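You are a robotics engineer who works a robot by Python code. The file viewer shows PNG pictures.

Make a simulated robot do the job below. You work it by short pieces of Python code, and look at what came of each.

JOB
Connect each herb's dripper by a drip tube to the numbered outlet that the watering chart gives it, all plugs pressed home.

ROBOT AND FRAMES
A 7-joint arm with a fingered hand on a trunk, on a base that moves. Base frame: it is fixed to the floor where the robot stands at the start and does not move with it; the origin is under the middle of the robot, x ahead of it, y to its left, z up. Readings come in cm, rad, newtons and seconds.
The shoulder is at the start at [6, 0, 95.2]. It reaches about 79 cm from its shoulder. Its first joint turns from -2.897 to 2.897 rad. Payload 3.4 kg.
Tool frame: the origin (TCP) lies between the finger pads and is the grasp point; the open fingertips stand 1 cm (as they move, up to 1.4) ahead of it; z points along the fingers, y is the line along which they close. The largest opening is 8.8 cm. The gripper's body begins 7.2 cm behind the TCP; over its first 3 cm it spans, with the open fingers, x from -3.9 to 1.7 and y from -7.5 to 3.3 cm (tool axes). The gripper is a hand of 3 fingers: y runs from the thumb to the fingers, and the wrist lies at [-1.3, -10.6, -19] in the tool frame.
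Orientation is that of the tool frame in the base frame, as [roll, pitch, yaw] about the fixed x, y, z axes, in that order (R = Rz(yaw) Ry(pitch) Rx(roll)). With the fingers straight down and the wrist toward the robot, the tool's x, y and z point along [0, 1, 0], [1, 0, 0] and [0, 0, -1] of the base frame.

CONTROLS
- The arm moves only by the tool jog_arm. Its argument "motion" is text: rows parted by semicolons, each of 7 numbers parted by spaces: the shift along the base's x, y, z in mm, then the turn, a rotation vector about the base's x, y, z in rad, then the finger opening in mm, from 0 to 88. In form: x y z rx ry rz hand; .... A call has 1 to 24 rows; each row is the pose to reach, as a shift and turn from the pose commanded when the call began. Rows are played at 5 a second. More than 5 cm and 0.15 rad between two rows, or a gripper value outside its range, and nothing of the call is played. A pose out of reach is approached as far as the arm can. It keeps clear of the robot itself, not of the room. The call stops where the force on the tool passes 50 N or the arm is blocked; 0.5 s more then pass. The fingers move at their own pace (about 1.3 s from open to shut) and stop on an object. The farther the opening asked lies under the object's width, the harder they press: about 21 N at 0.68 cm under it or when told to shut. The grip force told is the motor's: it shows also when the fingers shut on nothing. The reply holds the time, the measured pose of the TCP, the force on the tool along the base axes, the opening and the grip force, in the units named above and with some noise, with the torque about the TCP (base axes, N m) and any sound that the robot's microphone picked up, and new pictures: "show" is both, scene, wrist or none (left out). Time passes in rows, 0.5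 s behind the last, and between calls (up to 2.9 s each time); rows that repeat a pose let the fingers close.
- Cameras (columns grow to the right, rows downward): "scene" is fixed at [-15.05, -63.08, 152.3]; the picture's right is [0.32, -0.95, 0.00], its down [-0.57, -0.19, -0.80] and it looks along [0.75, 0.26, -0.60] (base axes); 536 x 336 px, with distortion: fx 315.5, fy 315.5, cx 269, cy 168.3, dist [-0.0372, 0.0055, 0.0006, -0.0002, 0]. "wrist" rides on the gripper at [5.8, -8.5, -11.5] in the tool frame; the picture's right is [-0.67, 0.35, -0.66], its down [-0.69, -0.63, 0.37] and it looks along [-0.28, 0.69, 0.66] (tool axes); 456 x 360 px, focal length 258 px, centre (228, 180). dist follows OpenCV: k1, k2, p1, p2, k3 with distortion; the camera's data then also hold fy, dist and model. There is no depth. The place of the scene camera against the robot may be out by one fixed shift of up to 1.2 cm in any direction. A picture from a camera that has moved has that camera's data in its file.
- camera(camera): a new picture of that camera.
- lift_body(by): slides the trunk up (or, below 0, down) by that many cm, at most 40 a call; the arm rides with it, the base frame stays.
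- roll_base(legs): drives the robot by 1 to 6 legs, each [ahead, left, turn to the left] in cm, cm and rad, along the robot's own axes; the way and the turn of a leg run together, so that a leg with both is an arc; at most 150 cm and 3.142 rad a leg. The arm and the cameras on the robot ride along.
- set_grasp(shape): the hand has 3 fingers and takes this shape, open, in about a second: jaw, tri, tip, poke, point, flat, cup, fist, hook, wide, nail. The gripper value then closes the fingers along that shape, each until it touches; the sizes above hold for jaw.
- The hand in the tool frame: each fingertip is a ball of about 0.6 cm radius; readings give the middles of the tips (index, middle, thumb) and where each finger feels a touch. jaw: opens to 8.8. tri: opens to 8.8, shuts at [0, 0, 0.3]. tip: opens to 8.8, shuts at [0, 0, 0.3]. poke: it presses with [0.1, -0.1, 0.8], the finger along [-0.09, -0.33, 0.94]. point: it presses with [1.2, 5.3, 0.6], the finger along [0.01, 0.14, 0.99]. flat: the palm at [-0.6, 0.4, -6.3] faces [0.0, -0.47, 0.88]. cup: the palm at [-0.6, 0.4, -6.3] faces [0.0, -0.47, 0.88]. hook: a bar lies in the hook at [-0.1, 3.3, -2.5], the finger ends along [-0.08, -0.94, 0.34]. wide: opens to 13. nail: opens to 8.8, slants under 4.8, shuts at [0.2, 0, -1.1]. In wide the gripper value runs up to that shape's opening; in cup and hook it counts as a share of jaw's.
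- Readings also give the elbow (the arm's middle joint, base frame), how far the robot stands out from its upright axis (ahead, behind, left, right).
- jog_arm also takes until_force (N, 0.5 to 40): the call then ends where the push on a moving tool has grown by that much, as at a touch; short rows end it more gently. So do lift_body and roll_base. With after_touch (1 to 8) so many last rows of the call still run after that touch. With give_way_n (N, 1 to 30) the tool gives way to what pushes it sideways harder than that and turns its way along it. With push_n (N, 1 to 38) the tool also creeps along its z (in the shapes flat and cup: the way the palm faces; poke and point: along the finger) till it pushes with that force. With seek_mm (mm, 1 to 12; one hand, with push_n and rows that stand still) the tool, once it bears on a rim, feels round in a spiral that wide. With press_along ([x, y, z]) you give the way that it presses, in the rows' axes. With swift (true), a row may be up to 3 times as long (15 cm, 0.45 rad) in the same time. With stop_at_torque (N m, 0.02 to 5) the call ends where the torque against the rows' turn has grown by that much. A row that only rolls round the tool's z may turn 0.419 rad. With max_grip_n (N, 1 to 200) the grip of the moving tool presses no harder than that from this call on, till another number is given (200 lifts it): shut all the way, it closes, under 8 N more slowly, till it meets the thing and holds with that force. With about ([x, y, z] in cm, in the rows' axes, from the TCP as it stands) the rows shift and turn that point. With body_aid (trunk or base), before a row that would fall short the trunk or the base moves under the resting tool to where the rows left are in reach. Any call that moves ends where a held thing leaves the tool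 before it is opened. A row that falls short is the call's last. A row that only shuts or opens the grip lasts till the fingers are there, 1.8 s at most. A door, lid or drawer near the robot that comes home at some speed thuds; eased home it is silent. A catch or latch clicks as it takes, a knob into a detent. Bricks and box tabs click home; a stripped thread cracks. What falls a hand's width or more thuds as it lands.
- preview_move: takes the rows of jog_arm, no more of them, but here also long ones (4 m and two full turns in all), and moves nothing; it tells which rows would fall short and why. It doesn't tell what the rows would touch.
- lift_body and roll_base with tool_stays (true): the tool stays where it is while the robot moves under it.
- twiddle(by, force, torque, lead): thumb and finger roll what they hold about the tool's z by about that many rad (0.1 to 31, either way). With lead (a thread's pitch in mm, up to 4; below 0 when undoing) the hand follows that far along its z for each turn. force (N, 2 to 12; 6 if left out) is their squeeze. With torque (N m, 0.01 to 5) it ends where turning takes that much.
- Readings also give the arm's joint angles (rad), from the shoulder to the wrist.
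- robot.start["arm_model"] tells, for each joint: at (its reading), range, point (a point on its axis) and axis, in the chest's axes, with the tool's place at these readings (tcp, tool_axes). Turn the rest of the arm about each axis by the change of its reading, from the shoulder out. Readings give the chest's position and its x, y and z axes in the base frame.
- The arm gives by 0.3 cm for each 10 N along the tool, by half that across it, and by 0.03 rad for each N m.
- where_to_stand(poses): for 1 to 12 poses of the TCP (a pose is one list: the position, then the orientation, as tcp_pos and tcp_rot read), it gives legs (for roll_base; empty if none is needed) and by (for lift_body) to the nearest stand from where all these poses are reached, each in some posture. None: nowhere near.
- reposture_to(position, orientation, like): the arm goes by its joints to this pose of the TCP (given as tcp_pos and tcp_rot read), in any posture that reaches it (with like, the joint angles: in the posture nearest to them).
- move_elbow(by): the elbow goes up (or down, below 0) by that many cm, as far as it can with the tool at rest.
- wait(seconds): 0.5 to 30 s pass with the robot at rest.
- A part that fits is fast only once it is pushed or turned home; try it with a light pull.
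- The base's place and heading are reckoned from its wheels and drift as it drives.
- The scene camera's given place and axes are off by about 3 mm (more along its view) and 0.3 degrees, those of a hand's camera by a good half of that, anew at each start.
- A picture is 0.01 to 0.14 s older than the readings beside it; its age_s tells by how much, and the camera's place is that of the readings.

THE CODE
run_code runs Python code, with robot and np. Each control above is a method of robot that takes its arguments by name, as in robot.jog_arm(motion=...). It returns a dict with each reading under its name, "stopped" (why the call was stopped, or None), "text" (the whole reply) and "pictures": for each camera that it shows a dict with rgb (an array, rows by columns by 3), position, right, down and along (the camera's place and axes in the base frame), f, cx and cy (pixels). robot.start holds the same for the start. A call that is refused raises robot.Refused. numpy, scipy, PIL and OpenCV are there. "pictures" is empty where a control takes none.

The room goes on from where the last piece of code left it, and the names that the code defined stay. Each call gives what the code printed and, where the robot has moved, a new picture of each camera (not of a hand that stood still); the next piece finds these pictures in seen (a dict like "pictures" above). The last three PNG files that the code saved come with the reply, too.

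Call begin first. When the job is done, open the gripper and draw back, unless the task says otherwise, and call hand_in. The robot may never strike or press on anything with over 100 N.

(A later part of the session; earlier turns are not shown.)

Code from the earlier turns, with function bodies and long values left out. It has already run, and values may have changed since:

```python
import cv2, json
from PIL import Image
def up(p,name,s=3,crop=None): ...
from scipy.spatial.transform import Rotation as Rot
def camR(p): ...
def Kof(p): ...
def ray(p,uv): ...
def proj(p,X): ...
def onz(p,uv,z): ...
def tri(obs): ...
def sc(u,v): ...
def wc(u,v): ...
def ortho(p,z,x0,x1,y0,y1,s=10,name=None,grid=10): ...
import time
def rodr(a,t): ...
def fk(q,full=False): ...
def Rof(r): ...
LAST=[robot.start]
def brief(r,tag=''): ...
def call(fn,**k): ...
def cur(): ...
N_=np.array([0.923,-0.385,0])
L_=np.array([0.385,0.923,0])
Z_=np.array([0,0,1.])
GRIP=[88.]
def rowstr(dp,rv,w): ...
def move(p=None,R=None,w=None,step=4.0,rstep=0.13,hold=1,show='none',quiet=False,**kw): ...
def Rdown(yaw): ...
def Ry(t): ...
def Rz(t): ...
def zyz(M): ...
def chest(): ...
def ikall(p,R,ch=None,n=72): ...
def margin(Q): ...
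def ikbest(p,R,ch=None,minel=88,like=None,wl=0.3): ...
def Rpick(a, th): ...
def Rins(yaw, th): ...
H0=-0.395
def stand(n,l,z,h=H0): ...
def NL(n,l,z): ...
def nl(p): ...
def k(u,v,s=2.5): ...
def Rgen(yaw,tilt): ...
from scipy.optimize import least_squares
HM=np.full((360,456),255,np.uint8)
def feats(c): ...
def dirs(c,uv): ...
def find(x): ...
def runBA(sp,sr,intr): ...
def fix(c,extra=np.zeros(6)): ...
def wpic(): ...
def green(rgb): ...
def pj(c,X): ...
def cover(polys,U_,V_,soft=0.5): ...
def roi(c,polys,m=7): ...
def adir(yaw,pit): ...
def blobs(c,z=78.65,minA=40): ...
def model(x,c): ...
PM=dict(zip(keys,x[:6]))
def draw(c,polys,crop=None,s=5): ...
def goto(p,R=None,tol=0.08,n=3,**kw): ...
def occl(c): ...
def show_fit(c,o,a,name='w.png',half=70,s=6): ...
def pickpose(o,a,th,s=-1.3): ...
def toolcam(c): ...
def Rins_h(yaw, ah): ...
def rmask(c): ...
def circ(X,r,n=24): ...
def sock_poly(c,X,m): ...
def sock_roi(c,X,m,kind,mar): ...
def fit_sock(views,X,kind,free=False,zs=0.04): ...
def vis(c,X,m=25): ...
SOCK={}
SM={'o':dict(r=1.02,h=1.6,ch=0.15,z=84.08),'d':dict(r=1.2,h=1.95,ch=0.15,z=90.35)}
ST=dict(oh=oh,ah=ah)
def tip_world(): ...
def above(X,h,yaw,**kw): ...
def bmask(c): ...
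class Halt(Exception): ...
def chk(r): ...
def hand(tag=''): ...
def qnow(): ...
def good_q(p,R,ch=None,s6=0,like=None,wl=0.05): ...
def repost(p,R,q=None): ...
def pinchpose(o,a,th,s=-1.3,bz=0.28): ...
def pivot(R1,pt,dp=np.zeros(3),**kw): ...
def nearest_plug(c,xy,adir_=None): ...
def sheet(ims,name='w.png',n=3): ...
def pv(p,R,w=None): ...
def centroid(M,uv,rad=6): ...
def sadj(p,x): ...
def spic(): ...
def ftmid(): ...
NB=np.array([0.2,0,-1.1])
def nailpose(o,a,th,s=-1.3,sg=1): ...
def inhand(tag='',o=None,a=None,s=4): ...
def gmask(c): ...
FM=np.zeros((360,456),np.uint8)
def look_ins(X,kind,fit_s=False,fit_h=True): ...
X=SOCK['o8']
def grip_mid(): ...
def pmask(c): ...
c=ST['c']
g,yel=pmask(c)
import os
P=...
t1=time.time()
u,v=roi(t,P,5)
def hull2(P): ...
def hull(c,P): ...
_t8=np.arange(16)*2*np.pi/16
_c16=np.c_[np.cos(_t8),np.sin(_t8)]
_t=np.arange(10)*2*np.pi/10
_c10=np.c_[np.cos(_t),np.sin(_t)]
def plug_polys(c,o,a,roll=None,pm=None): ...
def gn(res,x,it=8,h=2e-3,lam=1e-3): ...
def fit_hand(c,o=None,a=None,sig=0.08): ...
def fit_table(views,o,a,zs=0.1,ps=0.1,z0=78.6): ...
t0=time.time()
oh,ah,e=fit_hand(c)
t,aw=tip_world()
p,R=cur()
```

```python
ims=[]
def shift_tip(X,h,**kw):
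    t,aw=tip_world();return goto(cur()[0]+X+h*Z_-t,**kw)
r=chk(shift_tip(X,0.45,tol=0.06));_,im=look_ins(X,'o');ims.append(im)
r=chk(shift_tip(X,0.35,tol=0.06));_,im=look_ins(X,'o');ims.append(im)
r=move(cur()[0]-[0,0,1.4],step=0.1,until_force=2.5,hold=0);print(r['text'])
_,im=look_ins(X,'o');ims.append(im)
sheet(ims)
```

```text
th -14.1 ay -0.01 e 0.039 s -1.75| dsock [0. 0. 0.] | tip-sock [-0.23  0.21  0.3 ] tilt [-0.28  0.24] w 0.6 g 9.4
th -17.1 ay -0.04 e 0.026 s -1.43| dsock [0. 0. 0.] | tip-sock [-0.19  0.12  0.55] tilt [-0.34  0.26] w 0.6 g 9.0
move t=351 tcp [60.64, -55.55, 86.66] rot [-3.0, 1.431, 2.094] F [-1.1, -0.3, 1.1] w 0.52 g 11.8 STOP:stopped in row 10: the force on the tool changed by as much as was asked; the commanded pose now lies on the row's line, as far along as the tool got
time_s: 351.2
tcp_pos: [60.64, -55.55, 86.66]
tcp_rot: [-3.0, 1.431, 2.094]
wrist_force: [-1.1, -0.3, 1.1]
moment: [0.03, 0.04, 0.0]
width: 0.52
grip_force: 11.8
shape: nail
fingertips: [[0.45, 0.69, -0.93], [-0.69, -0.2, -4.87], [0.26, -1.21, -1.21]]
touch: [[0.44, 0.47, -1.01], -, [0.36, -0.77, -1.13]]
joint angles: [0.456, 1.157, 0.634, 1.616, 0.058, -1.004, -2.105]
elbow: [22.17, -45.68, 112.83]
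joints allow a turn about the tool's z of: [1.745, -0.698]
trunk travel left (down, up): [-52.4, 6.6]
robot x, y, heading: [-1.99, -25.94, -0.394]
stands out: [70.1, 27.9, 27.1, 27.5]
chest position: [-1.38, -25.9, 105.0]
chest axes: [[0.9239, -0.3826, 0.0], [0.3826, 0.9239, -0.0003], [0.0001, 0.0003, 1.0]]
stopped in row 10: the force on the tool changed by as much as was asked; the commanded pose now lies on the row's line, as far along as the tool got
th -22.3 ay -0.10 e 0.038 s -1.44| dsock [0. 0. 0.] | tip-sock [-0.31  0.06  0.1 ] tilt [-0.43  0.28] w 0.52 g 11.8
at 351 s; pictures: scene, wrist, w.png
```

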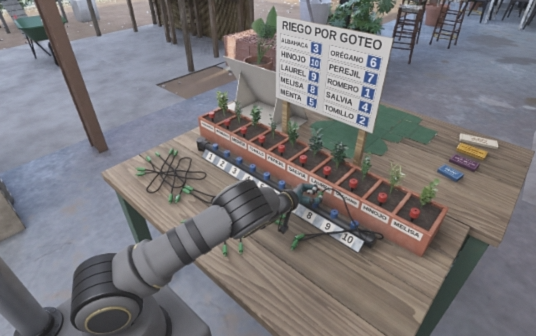

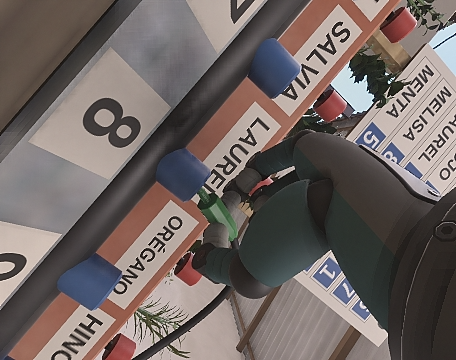

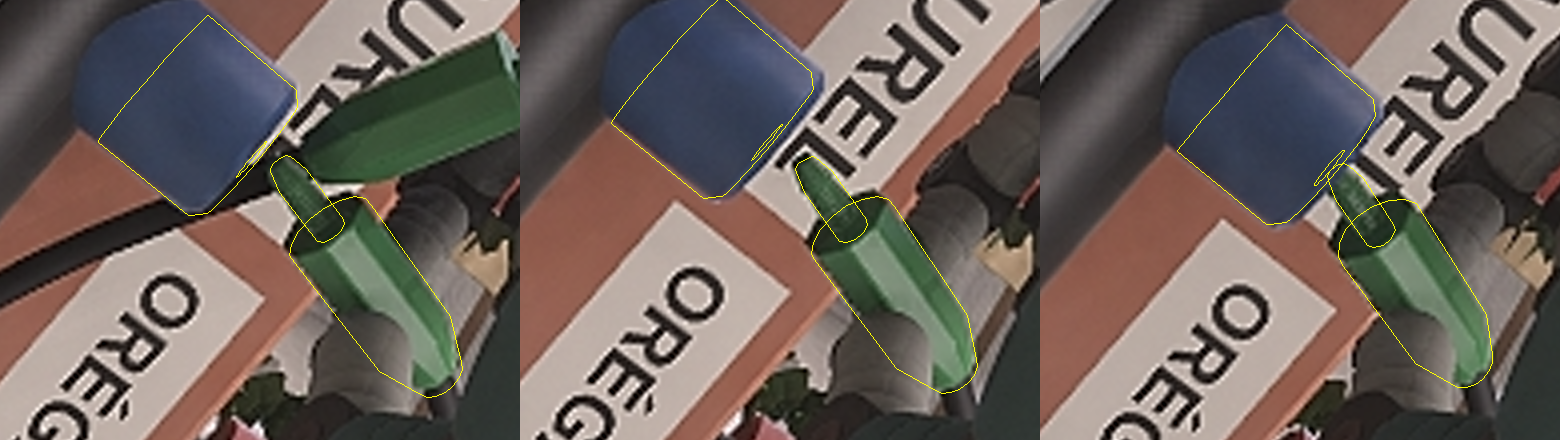

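```python
ims=[]
def rows_abs(P,w=None,R=None,**kw):
    p0,R0=cur();rv=np.zeros(3) if R is None else Rot.from_matrix(R@R0.T).as_rotvec()
    rows=[rowstr(np.array(p)-p0,rv*(i+1)/len(P),GRIP[0] if w is None else w) for i,p in enumerate(P)]
    return call('jog_arm',motion=';'.join(rows),**kw)
def straighten(over=0.0,press=0.03,n=7):
    t,aw=tip_world();p,R=cur();Lg=(t-(p+R@grip_mid()[0]))@aw
    ax=np.cross(aw,-Z_);ang=np.arcsin(np.linalg.norm(ax));ax/=np.linalg.norm(ax)
    P=[p+Lg*aw-Lg*(rodr(ax,(ang+over)*(i+1)/n)@aw)-press*Z_ for i in range(n)]
    return rows_abs(P+[P[-1]])
r=chk(straighten(0.05));brief(r);print(r.get('mean force'));_,im=look_ins(X,'o');ims.append(im)
sheet(ims)
```

```text
t=353 tcp [59.63, -54.34, 86.93] rot [-3.0, 1.431, 2.094] F [0.1, -0.2, -0.1] w 0.53 g 9.1 
None
th -21.2 ay 0.04 e 0.026 s -1.55| dsock [0. 0. 0.] | tip-sock [-1.45  1.15  0.3 ] tilt [-0.32  0.36] w 0.53 g 9.1
at 353 s; pictures: scene, wrist, w.png
```

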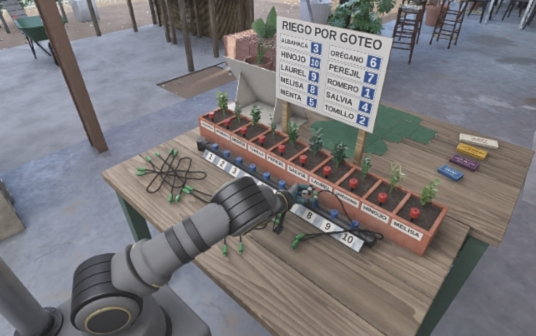

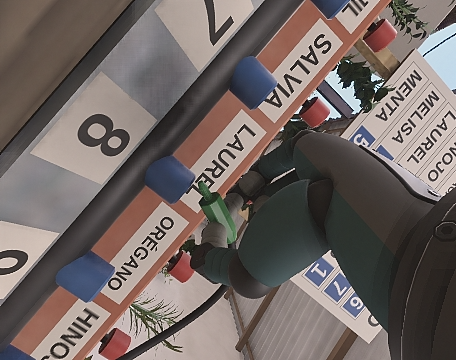

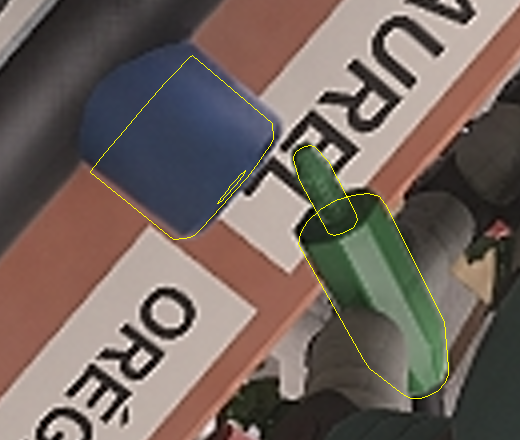

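```python
ims=[]
r=chk(move(cur()[0]+NL(-4,0,6),step=2.5))
R=Rins(H0+np.radians(45),np.radians(30));p=NL(62,-22,93)
print(pv(p,R))
r=chk(move(p,R,rstep=0.12));print(r['joint angles'],r['elbow']);ims.append(inhand('yaw'))
up(spic(),'s.png',5,(220,140,440,300))
for i in range(2):
    r=call('wait',seconds=3);hand();ims.append(inhand('w'))
sheet(ims)
```

```text
move t=354 tcp [55.92, -52.73, 92.91] rot [-3.009, 1.429, 2.087] F [-0.7, 0.1, -0.5] w 0.55 g 9.2 
every row is in reach
fingertips at the last pose, as now bent (base frame): [[47.7, -44.1, 93.3], [45.3, -46.0, 96.2], [48.3, -45.9, 93.4]]
move t=358 tcp [48.91, -44.38, 93.08] rot [-3.137, 1.049, -2.747] F [0.4, 0.0, 0.2] w 0.51 g 9.5 
[0.829, 0.915, 0.674, 1.482, -2.51, -1.269, -0.202] [13.32, -48.39, 118.69]
yaw th -33.3 ay 0.07 e 0.069 off 0.22 s -1.46 w 0.51 g 9.5 tip px [210.5  183.66]
 z 93.08 w 0.51 g 8.7 tips [[0.29, 0.76, -1.01], [-0.71, -0.18, -4.96], [0.3, -1.26, -1.21]] touch [[0.28, 0.45, -1.0], None, [0.22, -0.8, -0.98]] mF [0.05, -0.03, -0.09]
w th -33.4 ay 0.07 e 0.070 off 0.21 s -1.47 w 0.51 g 8.7 tip px [210.61 183.62]
 z 93.08 w 0.51 g 9.2 tips [[0.29, 0.76, -1.01], [-0.71, -0.18, -4.96], [0.3, -1.26, -1.21]] touch [[0.27, 0.4, -1.01], None, [0.15, -0.79, -1.2]] mF [-0.02, -0.12, -0.04]
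w th -33.4 ay 0.06 e 0.075 off 0.19 s -1.50 w 0.51 g 9.2 tip px [210.61 183.62]
at 364 s; pictures: scene, wrist, s.png, w.png
```

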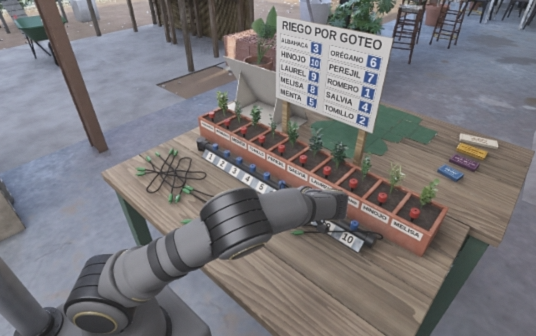

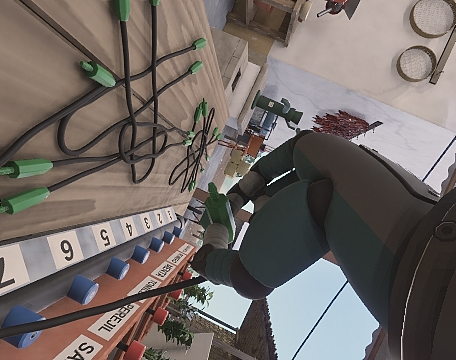

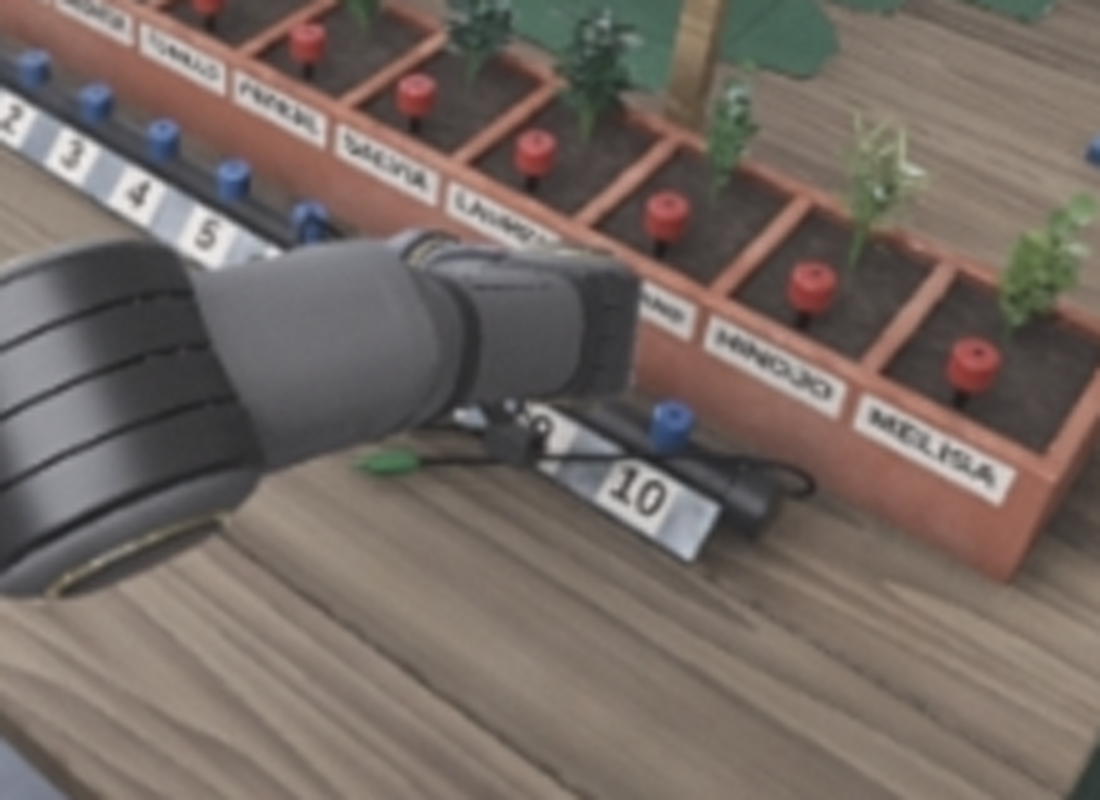

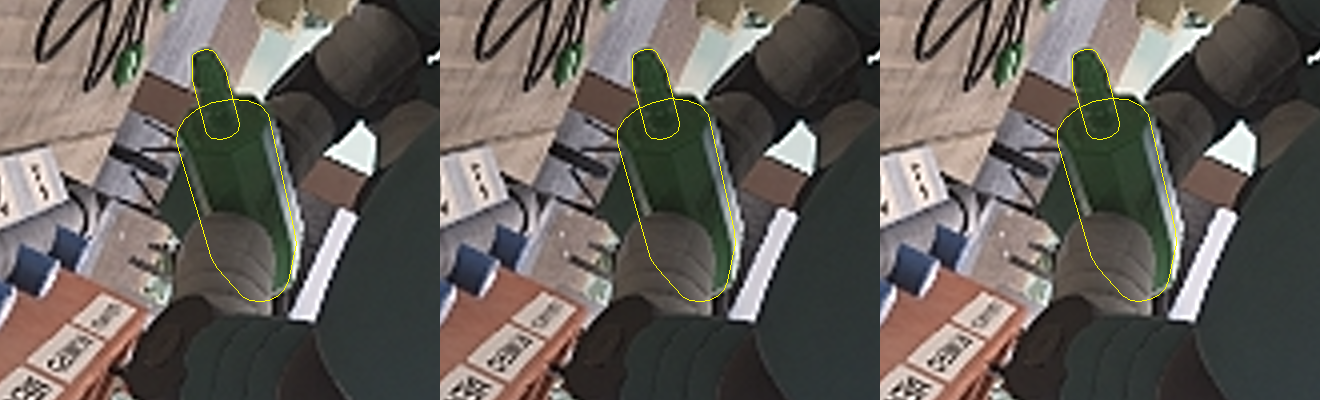

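```python
r=chk(move(NL(56,-28,97),Rins(H0-np.radians(60),np.radians(50)),rstep=0.12))
R=Rpick(Rz(H0+np.radians(110))@[1,0,0],np.radians(-15))
r=chk(move(NL(48,-34,88),R,rstep=0.12))
r=chk(move(NL(46,-32,79.3),R,step=2))
r=move(w=26,hold=3)
r=move(cur()[0]+[0,0,12],step=3)
r=move(NL(62,-30,104),Rgen(20,-20))
c=wpic();up(c,'w.png',2.5)
up(spic(),'s.png',4,(160,140,440,320))
```

```text
move t=368 tcp [40.95, -47.42, 97.1] rot [3.139, 0.701, 1.699] F [0.2, 0.2, -1.2] w 0.54 g 8.8 
move t=370 tcp [31.05, -49.53, 87.82] rot [3.141, 0.264, 1.521] F [-0.6, -0.2, 0.6] w 0.56 g 9.1 
move t=371 tcp [30.88, -49.08, 85.3] rot [3.141, 0.264, 1.521] F [-0.1, 0.0, -0.1] w 0.51 g 8.8 
  off by 6.32 time_s: 371.0
tcp_pos: [30.88, -49.08, 85.3]
tcp_rot: [3.141, 0.264, 1.521]
wrist_force: [-0.1, 0.0, -0.1]
moment: [0.03, 0.01, -0.01]
width: 0.51
grip_force: 8.8
shape: nail
fingertips: [[0.29, 0.76,
move t=373 tcp [30.89, -49.1, 85.31] rot [3.141, 0.264, 1.521] F [-0.3, -0.2, -0.5] w 2.68 g 0.1 
move t=375 tcp [31.07, -49.32, 97.46] rot [-3.137, 0.263, 1.527] F [0.7, 0.1, -0.1] w 2.67 g 0.0 
move t=377 tcp [45.75, -51.49, 103.71] rot [3.139, 0.348, 1.52] F [0.1, -0.7, 0.1] w 2.67 g 0.0
at 377 s; pictures: scene, wrist, w.png, s.png
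```

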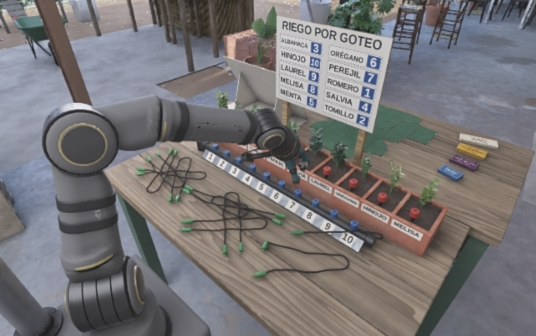

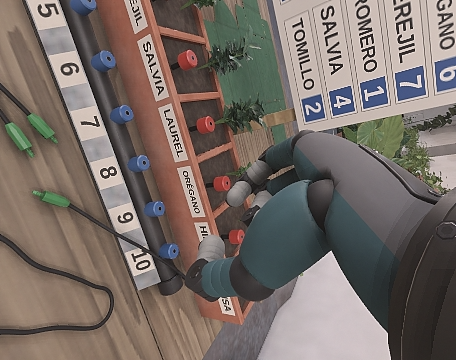

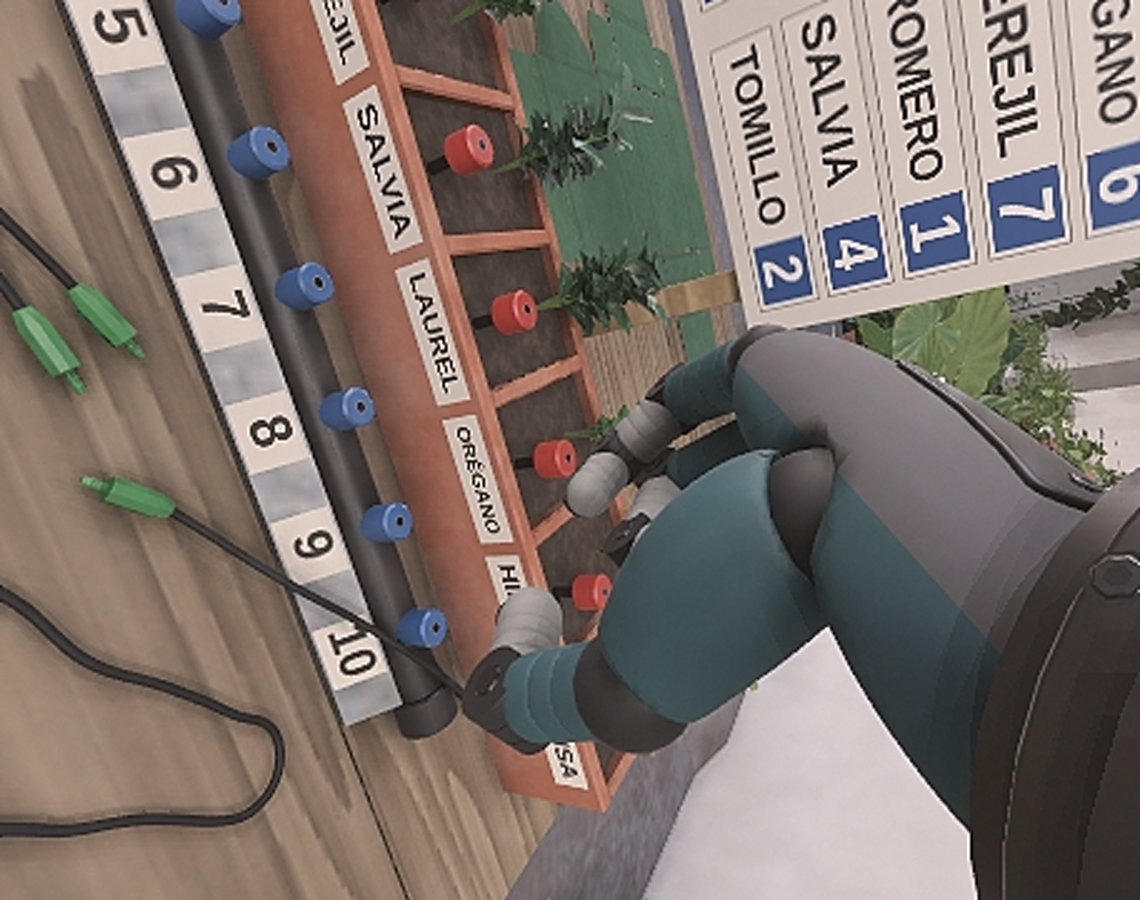

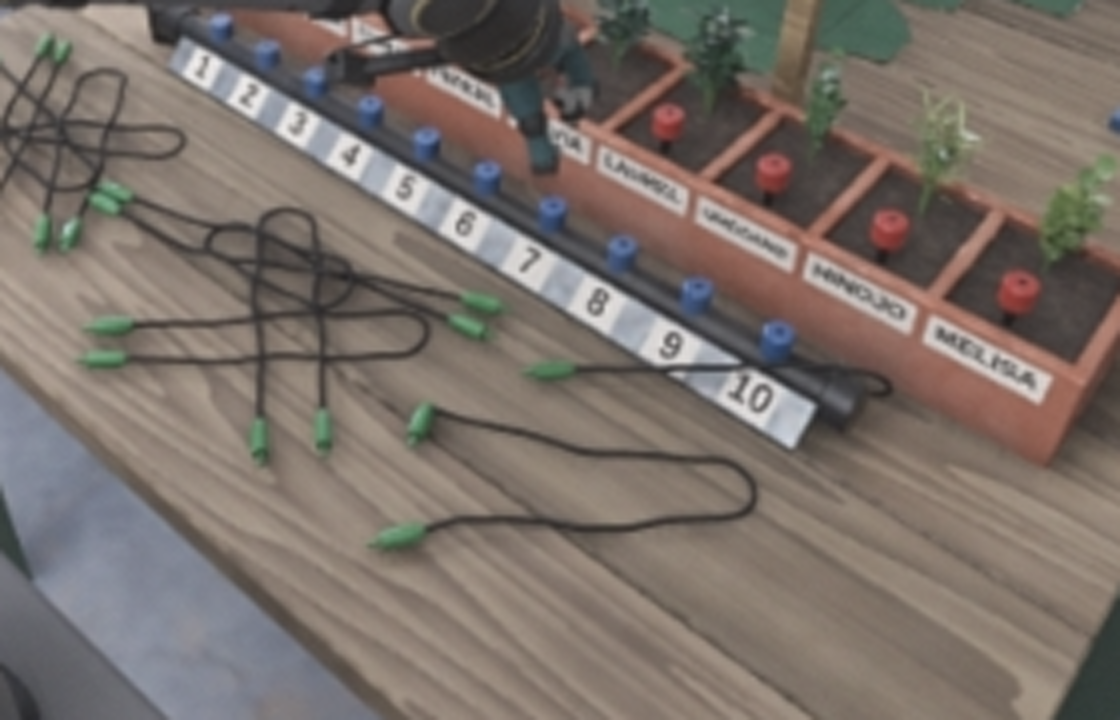

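```python
_move=move
def move(*a,**k):
    r=_move(*a,**k)
    if 'out of reach' in r['text']:
        raise Halt([l for l in r['text'].split('\n') if 'out of reach' in l])
    return r
r=call('lift_body',by=5);brief(r);print(r['trunk travel left (down, up)'])
R=Rins(H0,np.radians(28));p=NL(70,-27,94)
q,m=good_q(p,R,s6=1);print(q,m)
r=repost(p,R,q)
p0=cur()[0];cum=np.zeros(3)
for d in [(.2,0,0),(.2,0,0),(-.2,0,0),(-.2,0,0),(-.2,0,0),(0,.2,0),(0,.2,0),(0,-.2,0),(0,-.2,0),(0,-.2,0),(0,0,-.3),(0,0,-.5),(0,0,-1),(0,0,.3)]:
    pb=cur()[0];r=call('jog_arm',motion=rowstr(NL(*d),[0,0,0],26));cum+=d
    print(d,nl(cur()[0]-pb),nl(cur()[0]-p0)-cum,r['time_s'])
```

```text
t=378 tcp [45.74, -51.47, 108.63] rot [3.139, 0.35, 1.521] F [-0.2, 0.0, 0.8] w 2.67 g 0.2 
[-57.4, 1.6]
[0.42 0.74 0.12 1.77 1.72 0.89 2.55] 0.4520710558746748
repost t=384 tcp [54.22, -51.88, 94.08] rot [3.136, 1.08, 2.742] F [-0.4, 0.0, 0.0] w 2.67 g 0.1 
[0.454, 0.749, 0.154, 1.763, 1.705, 0.871, 2.546] [18.0, -43.18, 126.83]
(0.2, 0, 0) [ 0.14  0.   -0.16] [-0.06  0.   -0.16] 384.6
(0.2, 0, 0) [ 0.13 -0.03  0.14] [-0.13 -0.03 -0.02] 385.1
(-0.2, 0, 0) [-0.07 -0.02 -0.03] [ 0.   -0.05 -0.05] 385.9
(-0.2, 0, 0) [-0.23  0.04  0.07] [-0.03 -0.    0.02] 386.5
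(-0.2, 0, 0) [-0.16  0.06  0.  ] [0.01 0.06 0.02] 387.0
(0, 0.2, 0) [-0.1   0.19 -0.17] [-0.09  0.05 -0.15] 387.7
(0, 0.2, 0) [0.04 0.17 0.05] [-0.05  0.02 -0.1 ] 388.3
(0, -0.2, 0) [-0.02 -0.03  0.15] [-0.07  0.19  0.05] 388.7
(0, -0.2, 0) [ 0.17 -0.25 -0.05] [0.1  0.13 0.  ] 389.3
(0, -0.2, 0) [-0.09 -0.25 -0.02] [ 0.01  0.08 -0.02] 390.1
(0, 0, -0.3) [-0.15 -0.1  -0.47] [-0.14 -0.02 -0.19] 390.8
(0, 0, -0.5) [ 0.2   0.09 -0.3 ] [0.06 0.08 0.01] 391.5
(0, 0, -1) [-0.1  -0.18 -0.96] [-0.04 -0.11  0.05] 392.1
(0, 0, 0.3) [-0.02  0.16  0.31] [-0.07  0.06  0.06] 392.9
at 393 s; pictures: scene, wrist
```

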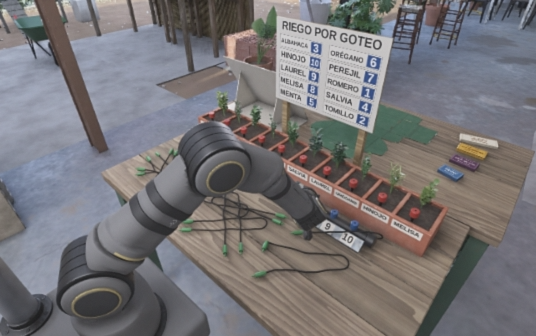

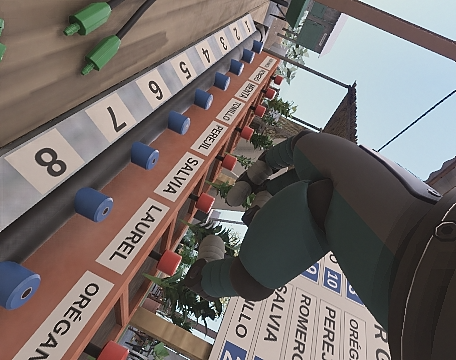

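```python
from scipy.spatial.transform import Slerp
CMD={'p':cur()[0].copy(),'R':cur()[1].copy(),'n':1}
def call(fn,**k):
    r=getattr(robot,fn)(**k)
    if 'tcp_pos' in r:
        LAST[0]=r
        if fn in('reposture_to','roll_base','lift_body'): CMD.update(p=cur()[0].copy(),R=cur()[1].copy(),n=1)
    return r
def est(): return CMD['p'].copy(),CMD['R'].copy()
def rv_(R): return Rot.from_matrix(R).as_rotvec()
def play(poses,w=None,hold=0,raise_=True,**kw):
    # poses: list of (p,R), absolute; relative to the filtered estimate of the commanded pose
    if w is not None: GRIP[0]=w
    poses=list(poses)+[poses[-1]]*hold
    while poses:
        part,poses=poses[:24],poses[24:]
        p0,R0=est()
        r=call('jog_arm',motion=';'.join(rowstr(p-p0,rv_(R@R0.T),GRIP[0]) for p,R in part),**kw)
        pm,Rm=cur();bad='out of reach' in r['text']
        if r['stopped'] or bad or 'push_n' in kw or 'give_way_n' in kw:
            CMD.update(p=pm.copy(),R=Rm.copy(),n=1)
            if r['stopped'] or bad: break
        else:
            p,R=part[-1];big=np.linalg.norm(p-p0)>6 or np.linalg.norm(rv_(R@R0.T))>0.3
            CMD['n']=1 if big else min(CMD['n']+1,4);kk=0.7 if big else 1/(CMD['n']+0.5)
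            CMD.update(p=p+kk*(pm-p),R=Rot.from_rotvec(kk*rv_(Rm@R.T)).as_matrix()@R)
    if bad: raise Halt([l for l in r['text'].split('\n') if 'out of reach' in l])
    if r['stopped'] and raise_: raise Halt(r['stopped'])
    return r
def line(p,R,step=4.0,rstep=0.13,frm=None):
    p0,R0=frm or est();dp=np.array(p)-p0;rv=rv_(R@R0.T)
    n=max(1,int(np.ceil(max(np.linalg.norm(dp)/step,np.linalg.norm(rv)/rstep))))
    return [(p0+dp*(i+1)/n,Rot.from_rotvec(rv*(i+1)/n).as_matrix()@R0) for i in range(n)]
def move(p=None,R=None,w=None,step=4.0,rstep=0.13,hold=1,**kw):
    p0,R0=est();p=p0 if p is None else np.array(p,float);R=R0 if R is None else R
    return play(line(p,R,step,rstep),w,hold,**kw)
def wpic():
    r=robot.camera(camera='wrist');c=fix(r['pictures']['wrist']);c['tcp']=cur()
    t=toolcam(c);p,R=est()
    if np.linalg.norm(p-cur()[0])<0.4:
        c['position']=p+R@t['position'];c['right'],c['down'],c['along']=camR(t)@R.T;c['tcp']=(p,R)
    return c
def tip_world():
    p,R=est();return p+R@(ST['oh']+PM['Lt']*ST['ah']),R@ST['ah']
TC=toolcam(wpic())
def viewpose(X,R,uv=(150,205),dist=16):
    d=dirs(TC,np.array([uv],float))[0];return np.array(X)-R@(TC['position']+dist*d)
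def follow(poses,q0,ch=None):
    q=q0;out=[]
    for p,R in poses:
        Q,EL,d=ikall(p,R,ch,n=120)
        if len(Q)==0: return None
        m=margin(Q);cst=np.linalg.norm(Q-q,axis=1)+0.5*np.maximum(0,0.35-m)+5*(m<0);i=np.argmin(cst);
        out.append((Q[i],m[i],np.abs(Q[i]-q).max(),EL[i,2]));q=Q[i]
    return out
def carry_path(p0,R0,gp,Xg,R1,lift=9,n=None,via=None):
    # path of the grip point gp (tool frame) from the pick to Xg
    g0=p0+R0@gp;rv=rv_(R1@R0.T);zt=max(Xg[2]+2,g0[2]+lift)
    c1=np.r_[g0[:2]+0.1*(Xg-g0)[:2],zt+2];c2=np.r_[(Xg[:2]*0.8+0.2*g0[:2]),zt+1]
    if via is not None: c1=c1+via;c2=c2+via*0.5
    n=n or int(max(np.linalg.norm(rv)/0.125+2,(np.linalg.norm(Xg-g0)+lift)/2.4));out=[]
    for i in range(1,n+1):
        t=i/n;g=(1-t)**3*g0+3*t*(1-t)**2*c1+3*t*t*(1-t)*c2+t**3*Xg
        R=Rot.from_rotvec(rv*np.clip((i-2)/(n-2),0,1)).as_matrix()@R0;out.append((g-R@gp,R))
    return out
def best_start(poses,ch=None,show=True):
    Q,EL,d=ikall(*poses[0],ch,n=18);best=(-99,None,None)
    if len(Q)==0: return best
    for q,el in zip(Q,EL):
        if margin(q)<0.05 or el[2]<EL[:,2].max()-12: continue
        f=follow(poses[1::2]+poses[-1:],q,ch)
        if f is None: continue
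        m=min(min(x[1] for x in f),margin(q));j=max(x[2] for x in f);s=min(m,0.5)-0.5*max(0,j-0.4)+0.01*(min(x[3] for x in f)-120)-0.03*abs(q[2])
        if s>best[0]: best=(s,q,(round(m,2),round(j,2),f[-1][0]))
    return best
sp=spic();print(onz(sp,(260,274),78.6),onz(sp,(265,246),78.6))
a=np.array([-0.35,0.94,0]);a/=np.linalg.norm(a);o=onz(sp,(260,274),78.6)+1.2*a
th=np.radians(28);p0,R0=nailpose(o,a,th)
for hd in (-30,-15,0,15):
    R1=Rins(H0+np.radians(hd),th);path=carry_path(p0,R0,NB,SOCK['o8']+5*Z_,R1)
    t0=time.time();print(hd,len(path),best_start([(p0,R0)]+path),time.time()-t0)
```

```text
[ 32.29 -44.73  78.6 ] [ 41.74 -42.93  78.6 ]
-30 16 (np.float64(0.49422063846210174), array([ 0.23,  1.01, -0.34,  1.86, -1.84, -1.13,  1.01]), (np.float64(0.61), np.float64(0.42), array([-0.28,  1.  , -0.46,  1.64, -0.43, -0.75, -0.63]))) 0.06293225288391113
-15 16 (np.float64(0.5068321231308985), array([ 0.23,  1.01, -0.34,  1.86, -1.84, -1.13,  1.01]), (np.float64(0.63), np.float64(0.36), array([ 0.05,  0.98, -0.18,  1.54, -0.9 , -0.82, -0.63]))) 0.06347942352294922
0 16 (np.float64(0.4836328897059475), array([ 0.23,  1.01, -0.34,  1.86, -1.84, -1.13,  1.01]), (np.float64(0.66), np.float64(0.28), array([ 0.11,  1.08, -0.24,  1.36, -1.23, -1.02, -0.44]))) 0.06284356117248535
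15 16 (np.float64(0.44861163286248024), array([ 0.58,  0.96,  0.04,  1.86, -2.15, -0.9 ,  1.14]), (np.float64(0.66), np.float64(0.24), array([ 0.55,  1.26,  0.42,  1.05, -2.12, -0.94, -0.22]))) 0.0628962516784668
at 393 s; pictures: none, as the robot has not moved
```

```python
def repost(p,R,q=None):
    if q is None: q,m=good_q(p,R)
    Q,EL,d=ikall(p,R);ok=margin(Q)>0.05;q=Q[ok][np.argmin(np.linalg.norm(Q[ok]-q,axis=1))]
    r=call('reposture_to',position=[float(x) for x in p],orientation=[float(x) for x in Rot.from_matrix(R).as_euler('xyz')],like=[float(x) for x in q])
    if r['stopped']: raise Halt(r['stopped'])
    return r
q0=np.array([0.23,1.01,-0.34,1.86,-1.84,-1.13,1.01])
r=move(NL(60,-27,102))
r=repost(p0+[0,0,22],R0,q0);print(r['joint angles'])
def locate(o,a,th,sg=1):
    R=Rpick(a,th);move(viewpose(o-1.2*a,R,(140,205),19),R,w=24);c1=wpic()
    o,a,e=nearest_plug(c1,o-1.2*a,a)
    R=Rpick(a,th);move(viewpose(o-1.2*a,R,(165,215),15.5),R);c2=wpic()
    o,a,e=fit_table([c1,c2],o,a);print('plug',nl(o),'az %.0f pitch %.2f e %.3f'%(np.degrees(np.arctan2(a@L_,a@N_)),a[2],e),'tcp z',est()[0][2])
    return o,a,np.hstack([show_fit(c1,o,a,None,60,4),show_fit(c2,o,a,None,60,4)])
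print(viewpose(o-1.2*a,R0,(140,205),19)-p0,viewpose(o-1.2*a,R0,(165,215),15.5)-p0)
```

```text
[0.063, 0.344, -0.532, 2.0, -2.201, -1.34, 1.492]
[ 1.53 -5.35  3.57] [ 1.95 -2.52  0.96]
at 399 s; pictures: scene, wrist
```

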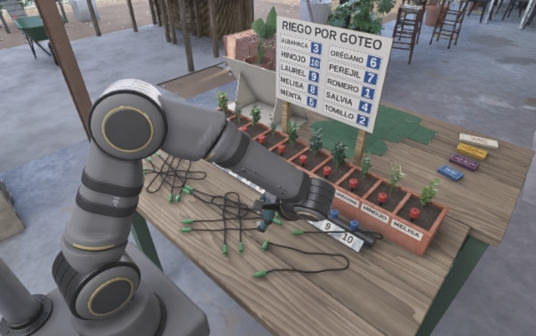

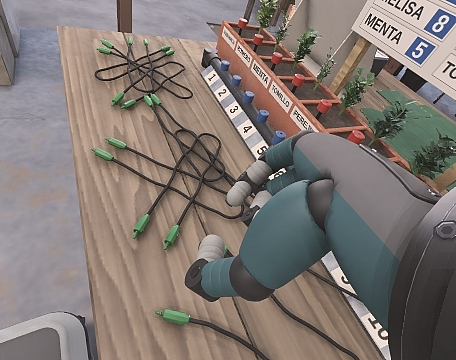

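```python
def viewz(X,R,uv,h):
    # pose with X seen at pixel uv and the finger tips h above X
    d=R@dirs(TC,np.array([uv],float))[0];cz=(R@(TC['position']-NB))[2]+h
    return np.array(X)-R@TC['position']-d*(cz/-d[2])
def locate(o,a,th,h1=6,h2=3.5,near=True):
    R=Rpick(a,th);move(viewz(o-1.2*a,R,(160,165),h1),R,w=24);c1=wpic()
    o,a,e=nearest_plug(c1,o-1.2*a,a) if near else fit_table([c1],o,a)
    R=Rpick(a,th);move(viewz(o-1.2*a,R,(145,225),h2),R);c2=wpic()
    o,a,e=fit_table([c1,c2],o,a,zs=0.25,ps=0.2);print('plug',nl(o),'az %.0f pitch %.2f e %.3f'%(np.degrees(np.arctan2(a@L_,a@N_)),a[2],e))
    return o,a,[show_fit(c1,o,a,None,55,4),show_fit(c2,o,a,None,55,4)]
def fimg(c=None,polys=[]):
    return draw(c or wpic(),polys,(160,165,270,275),4)
def descend(o,a,th,s=-1.3,w=24):
    p,R=nailpose(o,a,th,s)
    move(p+[0,0,2.5],R,w=w,hold=0);move(p+[0,0,0.55],R,step=1.0,hold=1)
    r=move(p-[0,0,0.25],R,step=0.1,until_force=2.0,hold=0,raise_=False)
    print('down: tips z %.2f'%(cur()[0]+cur()[1]@ftmid())[2],'touch',r.get('touch'),'F',r['wrist_force'],bool(r['stopped']));return r
o,a,ims=locate(o,a,th)
r=descend(o,a,th);ims.append(fimg());sheet(ims);print(r['joint angles'])
YAW=H0+np.radians(0);X=SOCK['o8']
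R1=Rins(YAW,th);path=carry_path(*est(),NB,X+5*Z_,R1);p0,R0=est()
print(robot.preview_move(motion=';'.join(rowstr(p-p0,rv_(R@R0.T),24) for p,R in path))['text'])
```

```text
plug [ 46.08 -27.79  78.46] az 142 pitch -0.17 e 0.035
down: tips z 78.75 touch [[-0.23, 1.43, -0.44], None, None] F [0.0, -0.2, 1.0] True
[0.201, 1.042, -0.34, 1.763, -1.957, -1.182, 1.021]
every row is in reach
fingertips at the last pose, as now bent (base frame): [[60.2, -52.1, 89.0], [57.5, -53.3, 91.1], [58.7, -55.5, 89.1]]
at 406 s; pictures: scene, wrist, w.png
```

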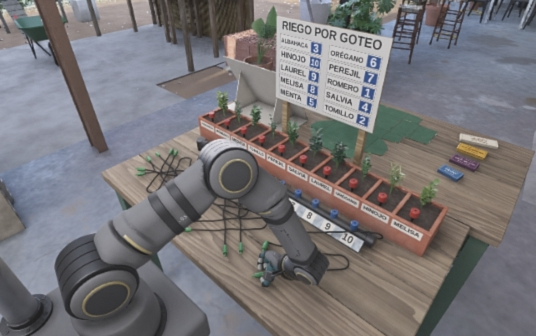

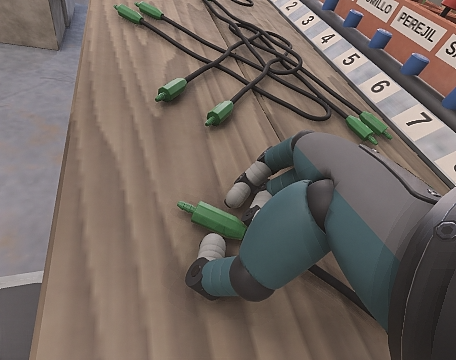

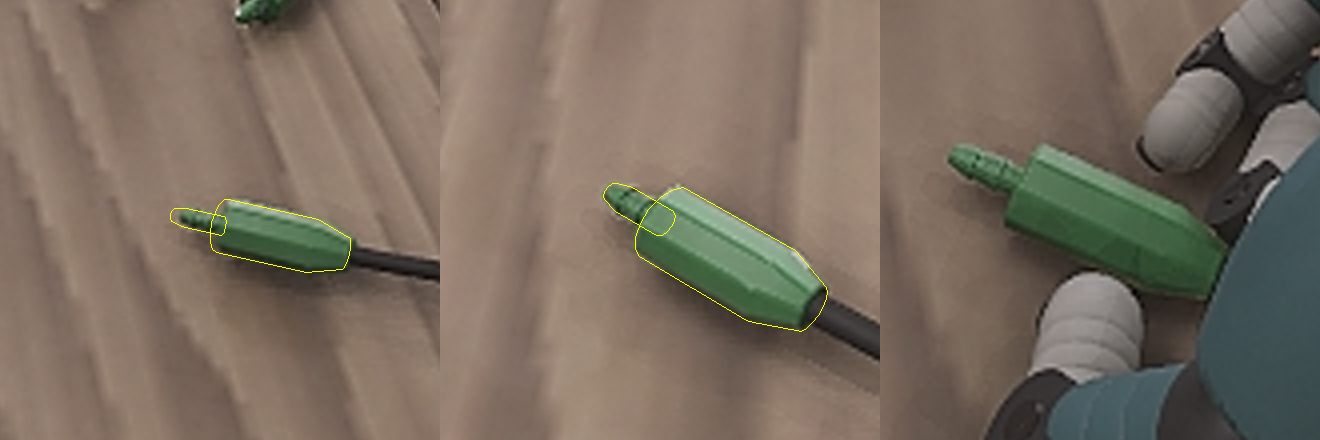

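```python
def fit_sock1(c,X,kind,sxy=0.15,sz=0.12):
    # one view; radius left free so that only the bearing is used
    m0=dict(SM[kind]);g=(bmask if kind=='o' else rmask)(c);X=np.array(X,float);x=np.r_[X,m0['r']]
    mm=lambda x:dict(m0,r=x[3])
    for soft,mar in ((2.0,10),(0.6,4)):
        u,v=sock_roi(c,x[:3],mm(x),kind,mar)
        if len(u)<60: return X,9
        def res(x):
            e=cover(sock_poly(c,x[:3],mm(x)),u,v,soft)-g[v,u];e=e/np.sqrt(1+(e/0.7)**2)
            return np.r_[e,(x[:3]-X)/[sxy,sxy,sz]*2,(x[3]-m0['r'])/0.2*2]
        x,cst=gn(res,x)
    return x[:3],cst/max(1,g[v,u].sum())
def look_ins(X,kind,fit_s=True,fit_h=True,tag=''):
    c=wpic();ST['c']=c;e=es=0;Xs=X
    if fit_h: ST['oh'],ST['ah'],e=fit_hand(c)
    if fit_s: Xs,es=fit_sock1(c,X,kind)
    t,aw=tip_world();ST['e']=e;ST['es']=es
    print(tag,'t%.0f th %.1f ay %.2f e %.3f s %.2f| dsock'%(LAST[0]['time_s'],np.degrees(np.arctan2(ST['ah'][2],ST['ah'][0])),ST['ah'][1],e,(ftmid()-ST['oh'])@ST['ah']),nl(Xs-X),'%.2f'%es,'| tip-sock',nl(t-Xs),'tilt',nl(aw)[:2],'w',LAST[0]['width'],'g',LAST[0]['grip_force'])
    p,R=est()
    im=draw(c,plug_polys(c,p+R@ST['oh'],aw)+sock_poly(c,Xs,SM[kind])+[hull(c,circ(Xs,0.3))],(120,145,250,255),4)
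    return Xs,im
def above(X,h,yaw,**kw):
    R=Rins_h(yaw,ST['ah']);p=X+h*Z_-R@(ST['oh']+PM['Lt']*ST['ah']);return move(p,R,**kw)
def shift_tip(X,h,**kw):
    t,aw=tip_world();return move(est()[0]+X+h*Z_-t,**kw)
def held():
    t=LAST[0].get('touch');return bool(t and t[0] and t[2] and LAST[0]['width']>0.3)
def grab():
    r=move(w=0,hold=6,max_grip_n=5,push_n=2,press_along=[0,0,-1]);hand('shut')
    if not held(): raise Halt('no hold')
    r=move(est()[0]+[0,0,1.2],step=0.6,hold=0,max_grip_n=20)
    im=inhand('lift')
    if not held(): raise Halt('no hold')
    return cv2.resize(im,(520,440))
ims=[grab()]
R1=Rins_h(YAW,ST['ah']);gp=ST['oh']+1.2*ST['ah']
r=play(carry_path(*est(),gp,X+2.0*Z_,R1,lift=8),hold=1)
X1,im=look_ins(X,'o');ims.append(im)
r=above(X1,0.5,YAW,step=1.5);X1,im=look_ins(X,'o');ims.append(im)
sheet(ims);up(spic(),'s.png',4,(160,140,440,320))
```

```text
shut z 77.60 w 0.78 g 5.4 tips [[0.27, 0.79, -1.07], [-0.7, -0.24, -4.73], [0.23, -1.31, -1.2]] touch [[0.29, 0.41, -1.02], None, [0.15, -0.95, -0.94]] mF [-0.15, -0.09, 2.55]
lift th 36.4 ay 0.01 e 0.013 off 0.04 s -1.43 w 0.6 g 9.2 tip px [177.11 203.31]
 t414 th 16.3 ay -0.00 e 0.047 s -1.58| dsock [0.02 0.02 0.04] 0.02 | tip-sock [-0.81 -0.26  1.85] tilt [-0.34 -0.01] w 0.67 g 8.9
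 t416 th 17.8 ay -0.01 e 0.046 s -1.62| dsock [-0.04  0.06  0.03] 0.01 | tip-sock [0.11 0.06 0.5 ] tilt [ 0.03 -0.01] w 0.63 g 9.6
at 416 s; pictures: scene, wrist, w.png, s.png
```

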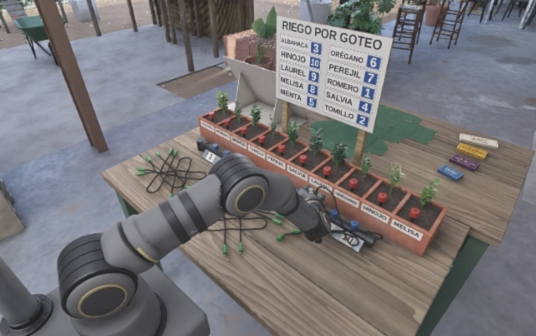

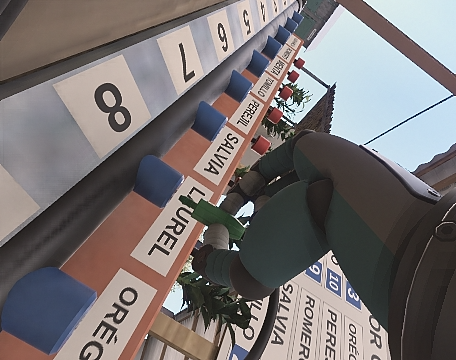

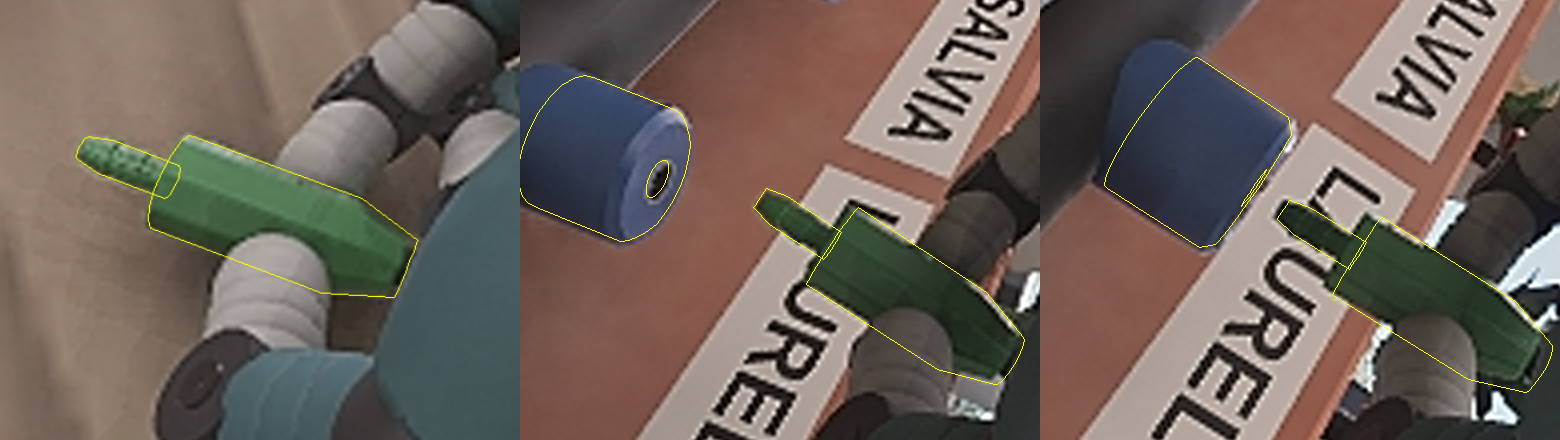

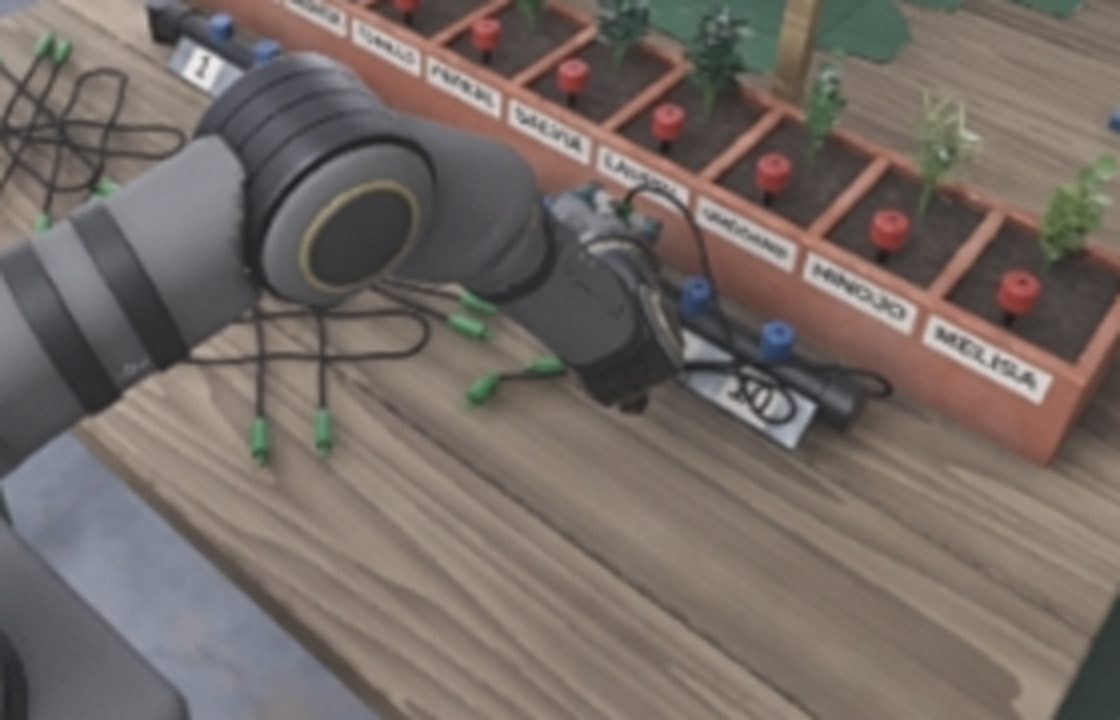

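```python
ims=[]
X1,im=look_ins(X,'o');ims.append(im)
t,aw=tip_world();d=X1-t;p,R=est()
P=[(p+[d[0],d[1],0],R)]*2+[(p+[d[0],d[1],-0.12*(i+1)],R) for i in range(18)]
r=play(P,until_force=4,raise_=False);print(r['text'])
_,im=look_ins(X1,'o',False);ims.append(im)
sheet(ims)
```

```text
t416 th 17.8 ay -0.01 e 0.045 s -1.63| dsock [-0.04  0.06  0.03] 0.01 | tip-sock [0.12 0.06 0.49] tilt [ 0.03 -0.  ] w 0.63 g 9.6
time_s: 418.4
tcp_pos: [60.34, -53.76, 86.78]
tcp_rot: [3.132, 1.289, 2.743]
wrist_force: [0.5, -0.1, 1.6]
moment: [0.01, -0.02, 0.0]
width: 0.67
grip_force: 15.2
shape: nail
fingertips: [[0.32, 0.73, -1.07], [-0.6, -0.22, -4.9], [0.25, -1.2, -1.15]]
touch: [[0.33, 0.47, -1.08], -, [0.27, -0.85, -1.2]]
joint angles: [0.307, 1.176, 0.035, 1.367, -1.183, -1.028, -0.845]
elbow: [23.61, -44.42, 116.92]
joints allow a turn about the tool's z of: [6.283, -2.967]
trunk travel left (down, up): [-57.4, 1.6]
robot x, y, heading: [-1.99, -25.94, -0.394]
stands out: [67.6, 27.9, 27.1, 27.5]
chest position: [-1.37, -25.95, 109.95]
chest axes: [[0.9239, -0.3826, 0.0001], [0.3826, 0.9239, -0.0003], [0.0, 0.0003, 1.0]]
stopped in row 9: the force on the tool changed by as much as was asked; the commanded pose now lies on the row's line, as far along as the tool got
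 t418 th 19.9 ay -0.02 e 0.050 s -1.33| dsock [0. 0. 0.] 0.00 | tip-sock [-0.24 -0.02  0.19] tilt [ 0.07 -0.02] w 0.67 g 15.2
at 418 s; pictures: scene, wrist, w.png
```

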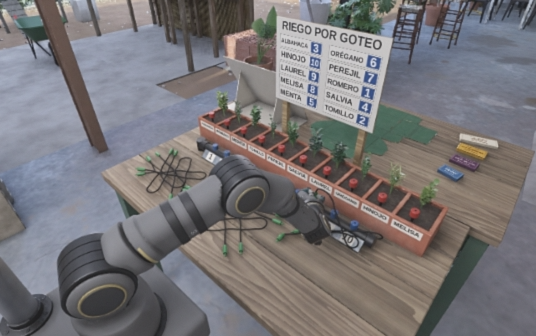

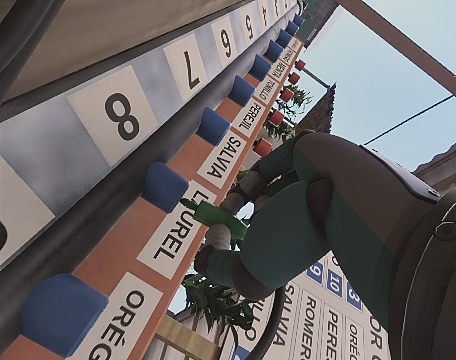

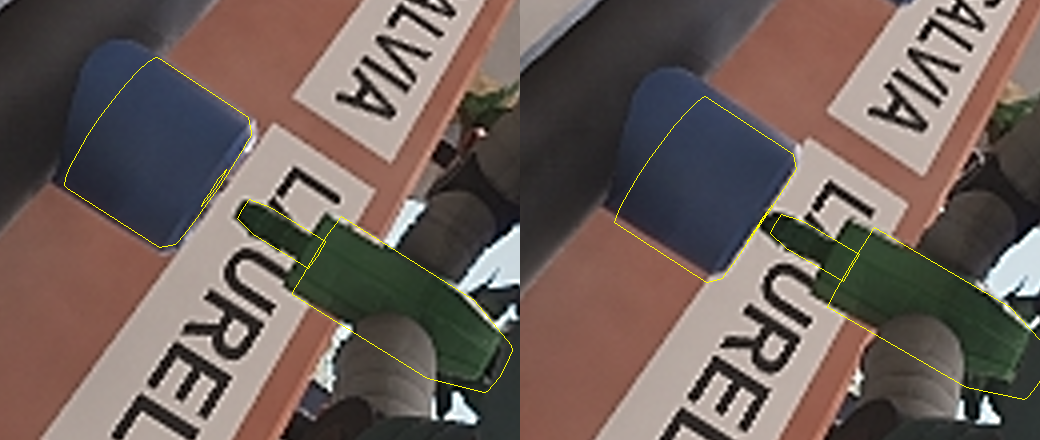

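```python
ims=[]
z0=cur()[0].copy()
r=move(hold=8,push_n=10,seek_mm=4,press_along=[0,0,-1],raise_=False);print(r['text']);print(nl(cur()[0]-z0))
_,im=look_ins(X1,'o',False);ims.append(im);ims.append(draw(ST['c'],[],(120,145,250,255),4))
sheet(ims)
```

```text
time_s: 422.2
tcp_pos: [60.48, -53.82, 86.11]
tcp_rot: [-3.135, 1.255, 2.761]
wrist_force: [0.0, 0.8, 4.0]
mean force: [-0.33, 0.47, 4.91]
moment: [-0.01, 0.07, 0.02]
width: 0.71
grip_force: 20.0
shape: nail
fingertips: [[0.32, 0.73, -1.07], [-0.6, -0.22, -4.9], [0.13, -1.21, -1.16]]
touch: [[0.27, 0.39, -1.2], -, [0.2, -0.77, -1.24]]
joint angles: [0.295, 1.185, 0.021, 1.342, -1.208, -1.005, -0.796]
elbow: [23.86, -44.3, 116.69]
joints allow a turn about the tool's z of: [6.283, -2.967]
the tool went since the first touch: [0.13, -0.01, -0.65]
trunk travel left (down, up): [-57.4, 1.6]
robot x, y, heading: [-1.99, -25.94, -0.394]
stands out: [67.6, 27.9, 27.1, 27.5]
chest position: [-1.39, -25.95, 109.94]
chest axes: [[0.9239, -0.3825, 0.0003], [0.3825, 0.9239, -0.0003], [-0.0002, 0.0004, 1.0]]
stopped in row 9: it sank and bears again, or is held from two sides; the commanded pose is now the measured one
[ 0.15 -0.   -0.67]
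 t422 th 16.8 ay -0.04 e 0.049 s -0.81| dsock [0. 0. 0.] 0.00 | tip-sock [-0.28 -0.15  0.15] tilt [-0.02 -0.04] w 0.71 g 20.0
at 422 s; pictures: scene, wrist, w.png
```

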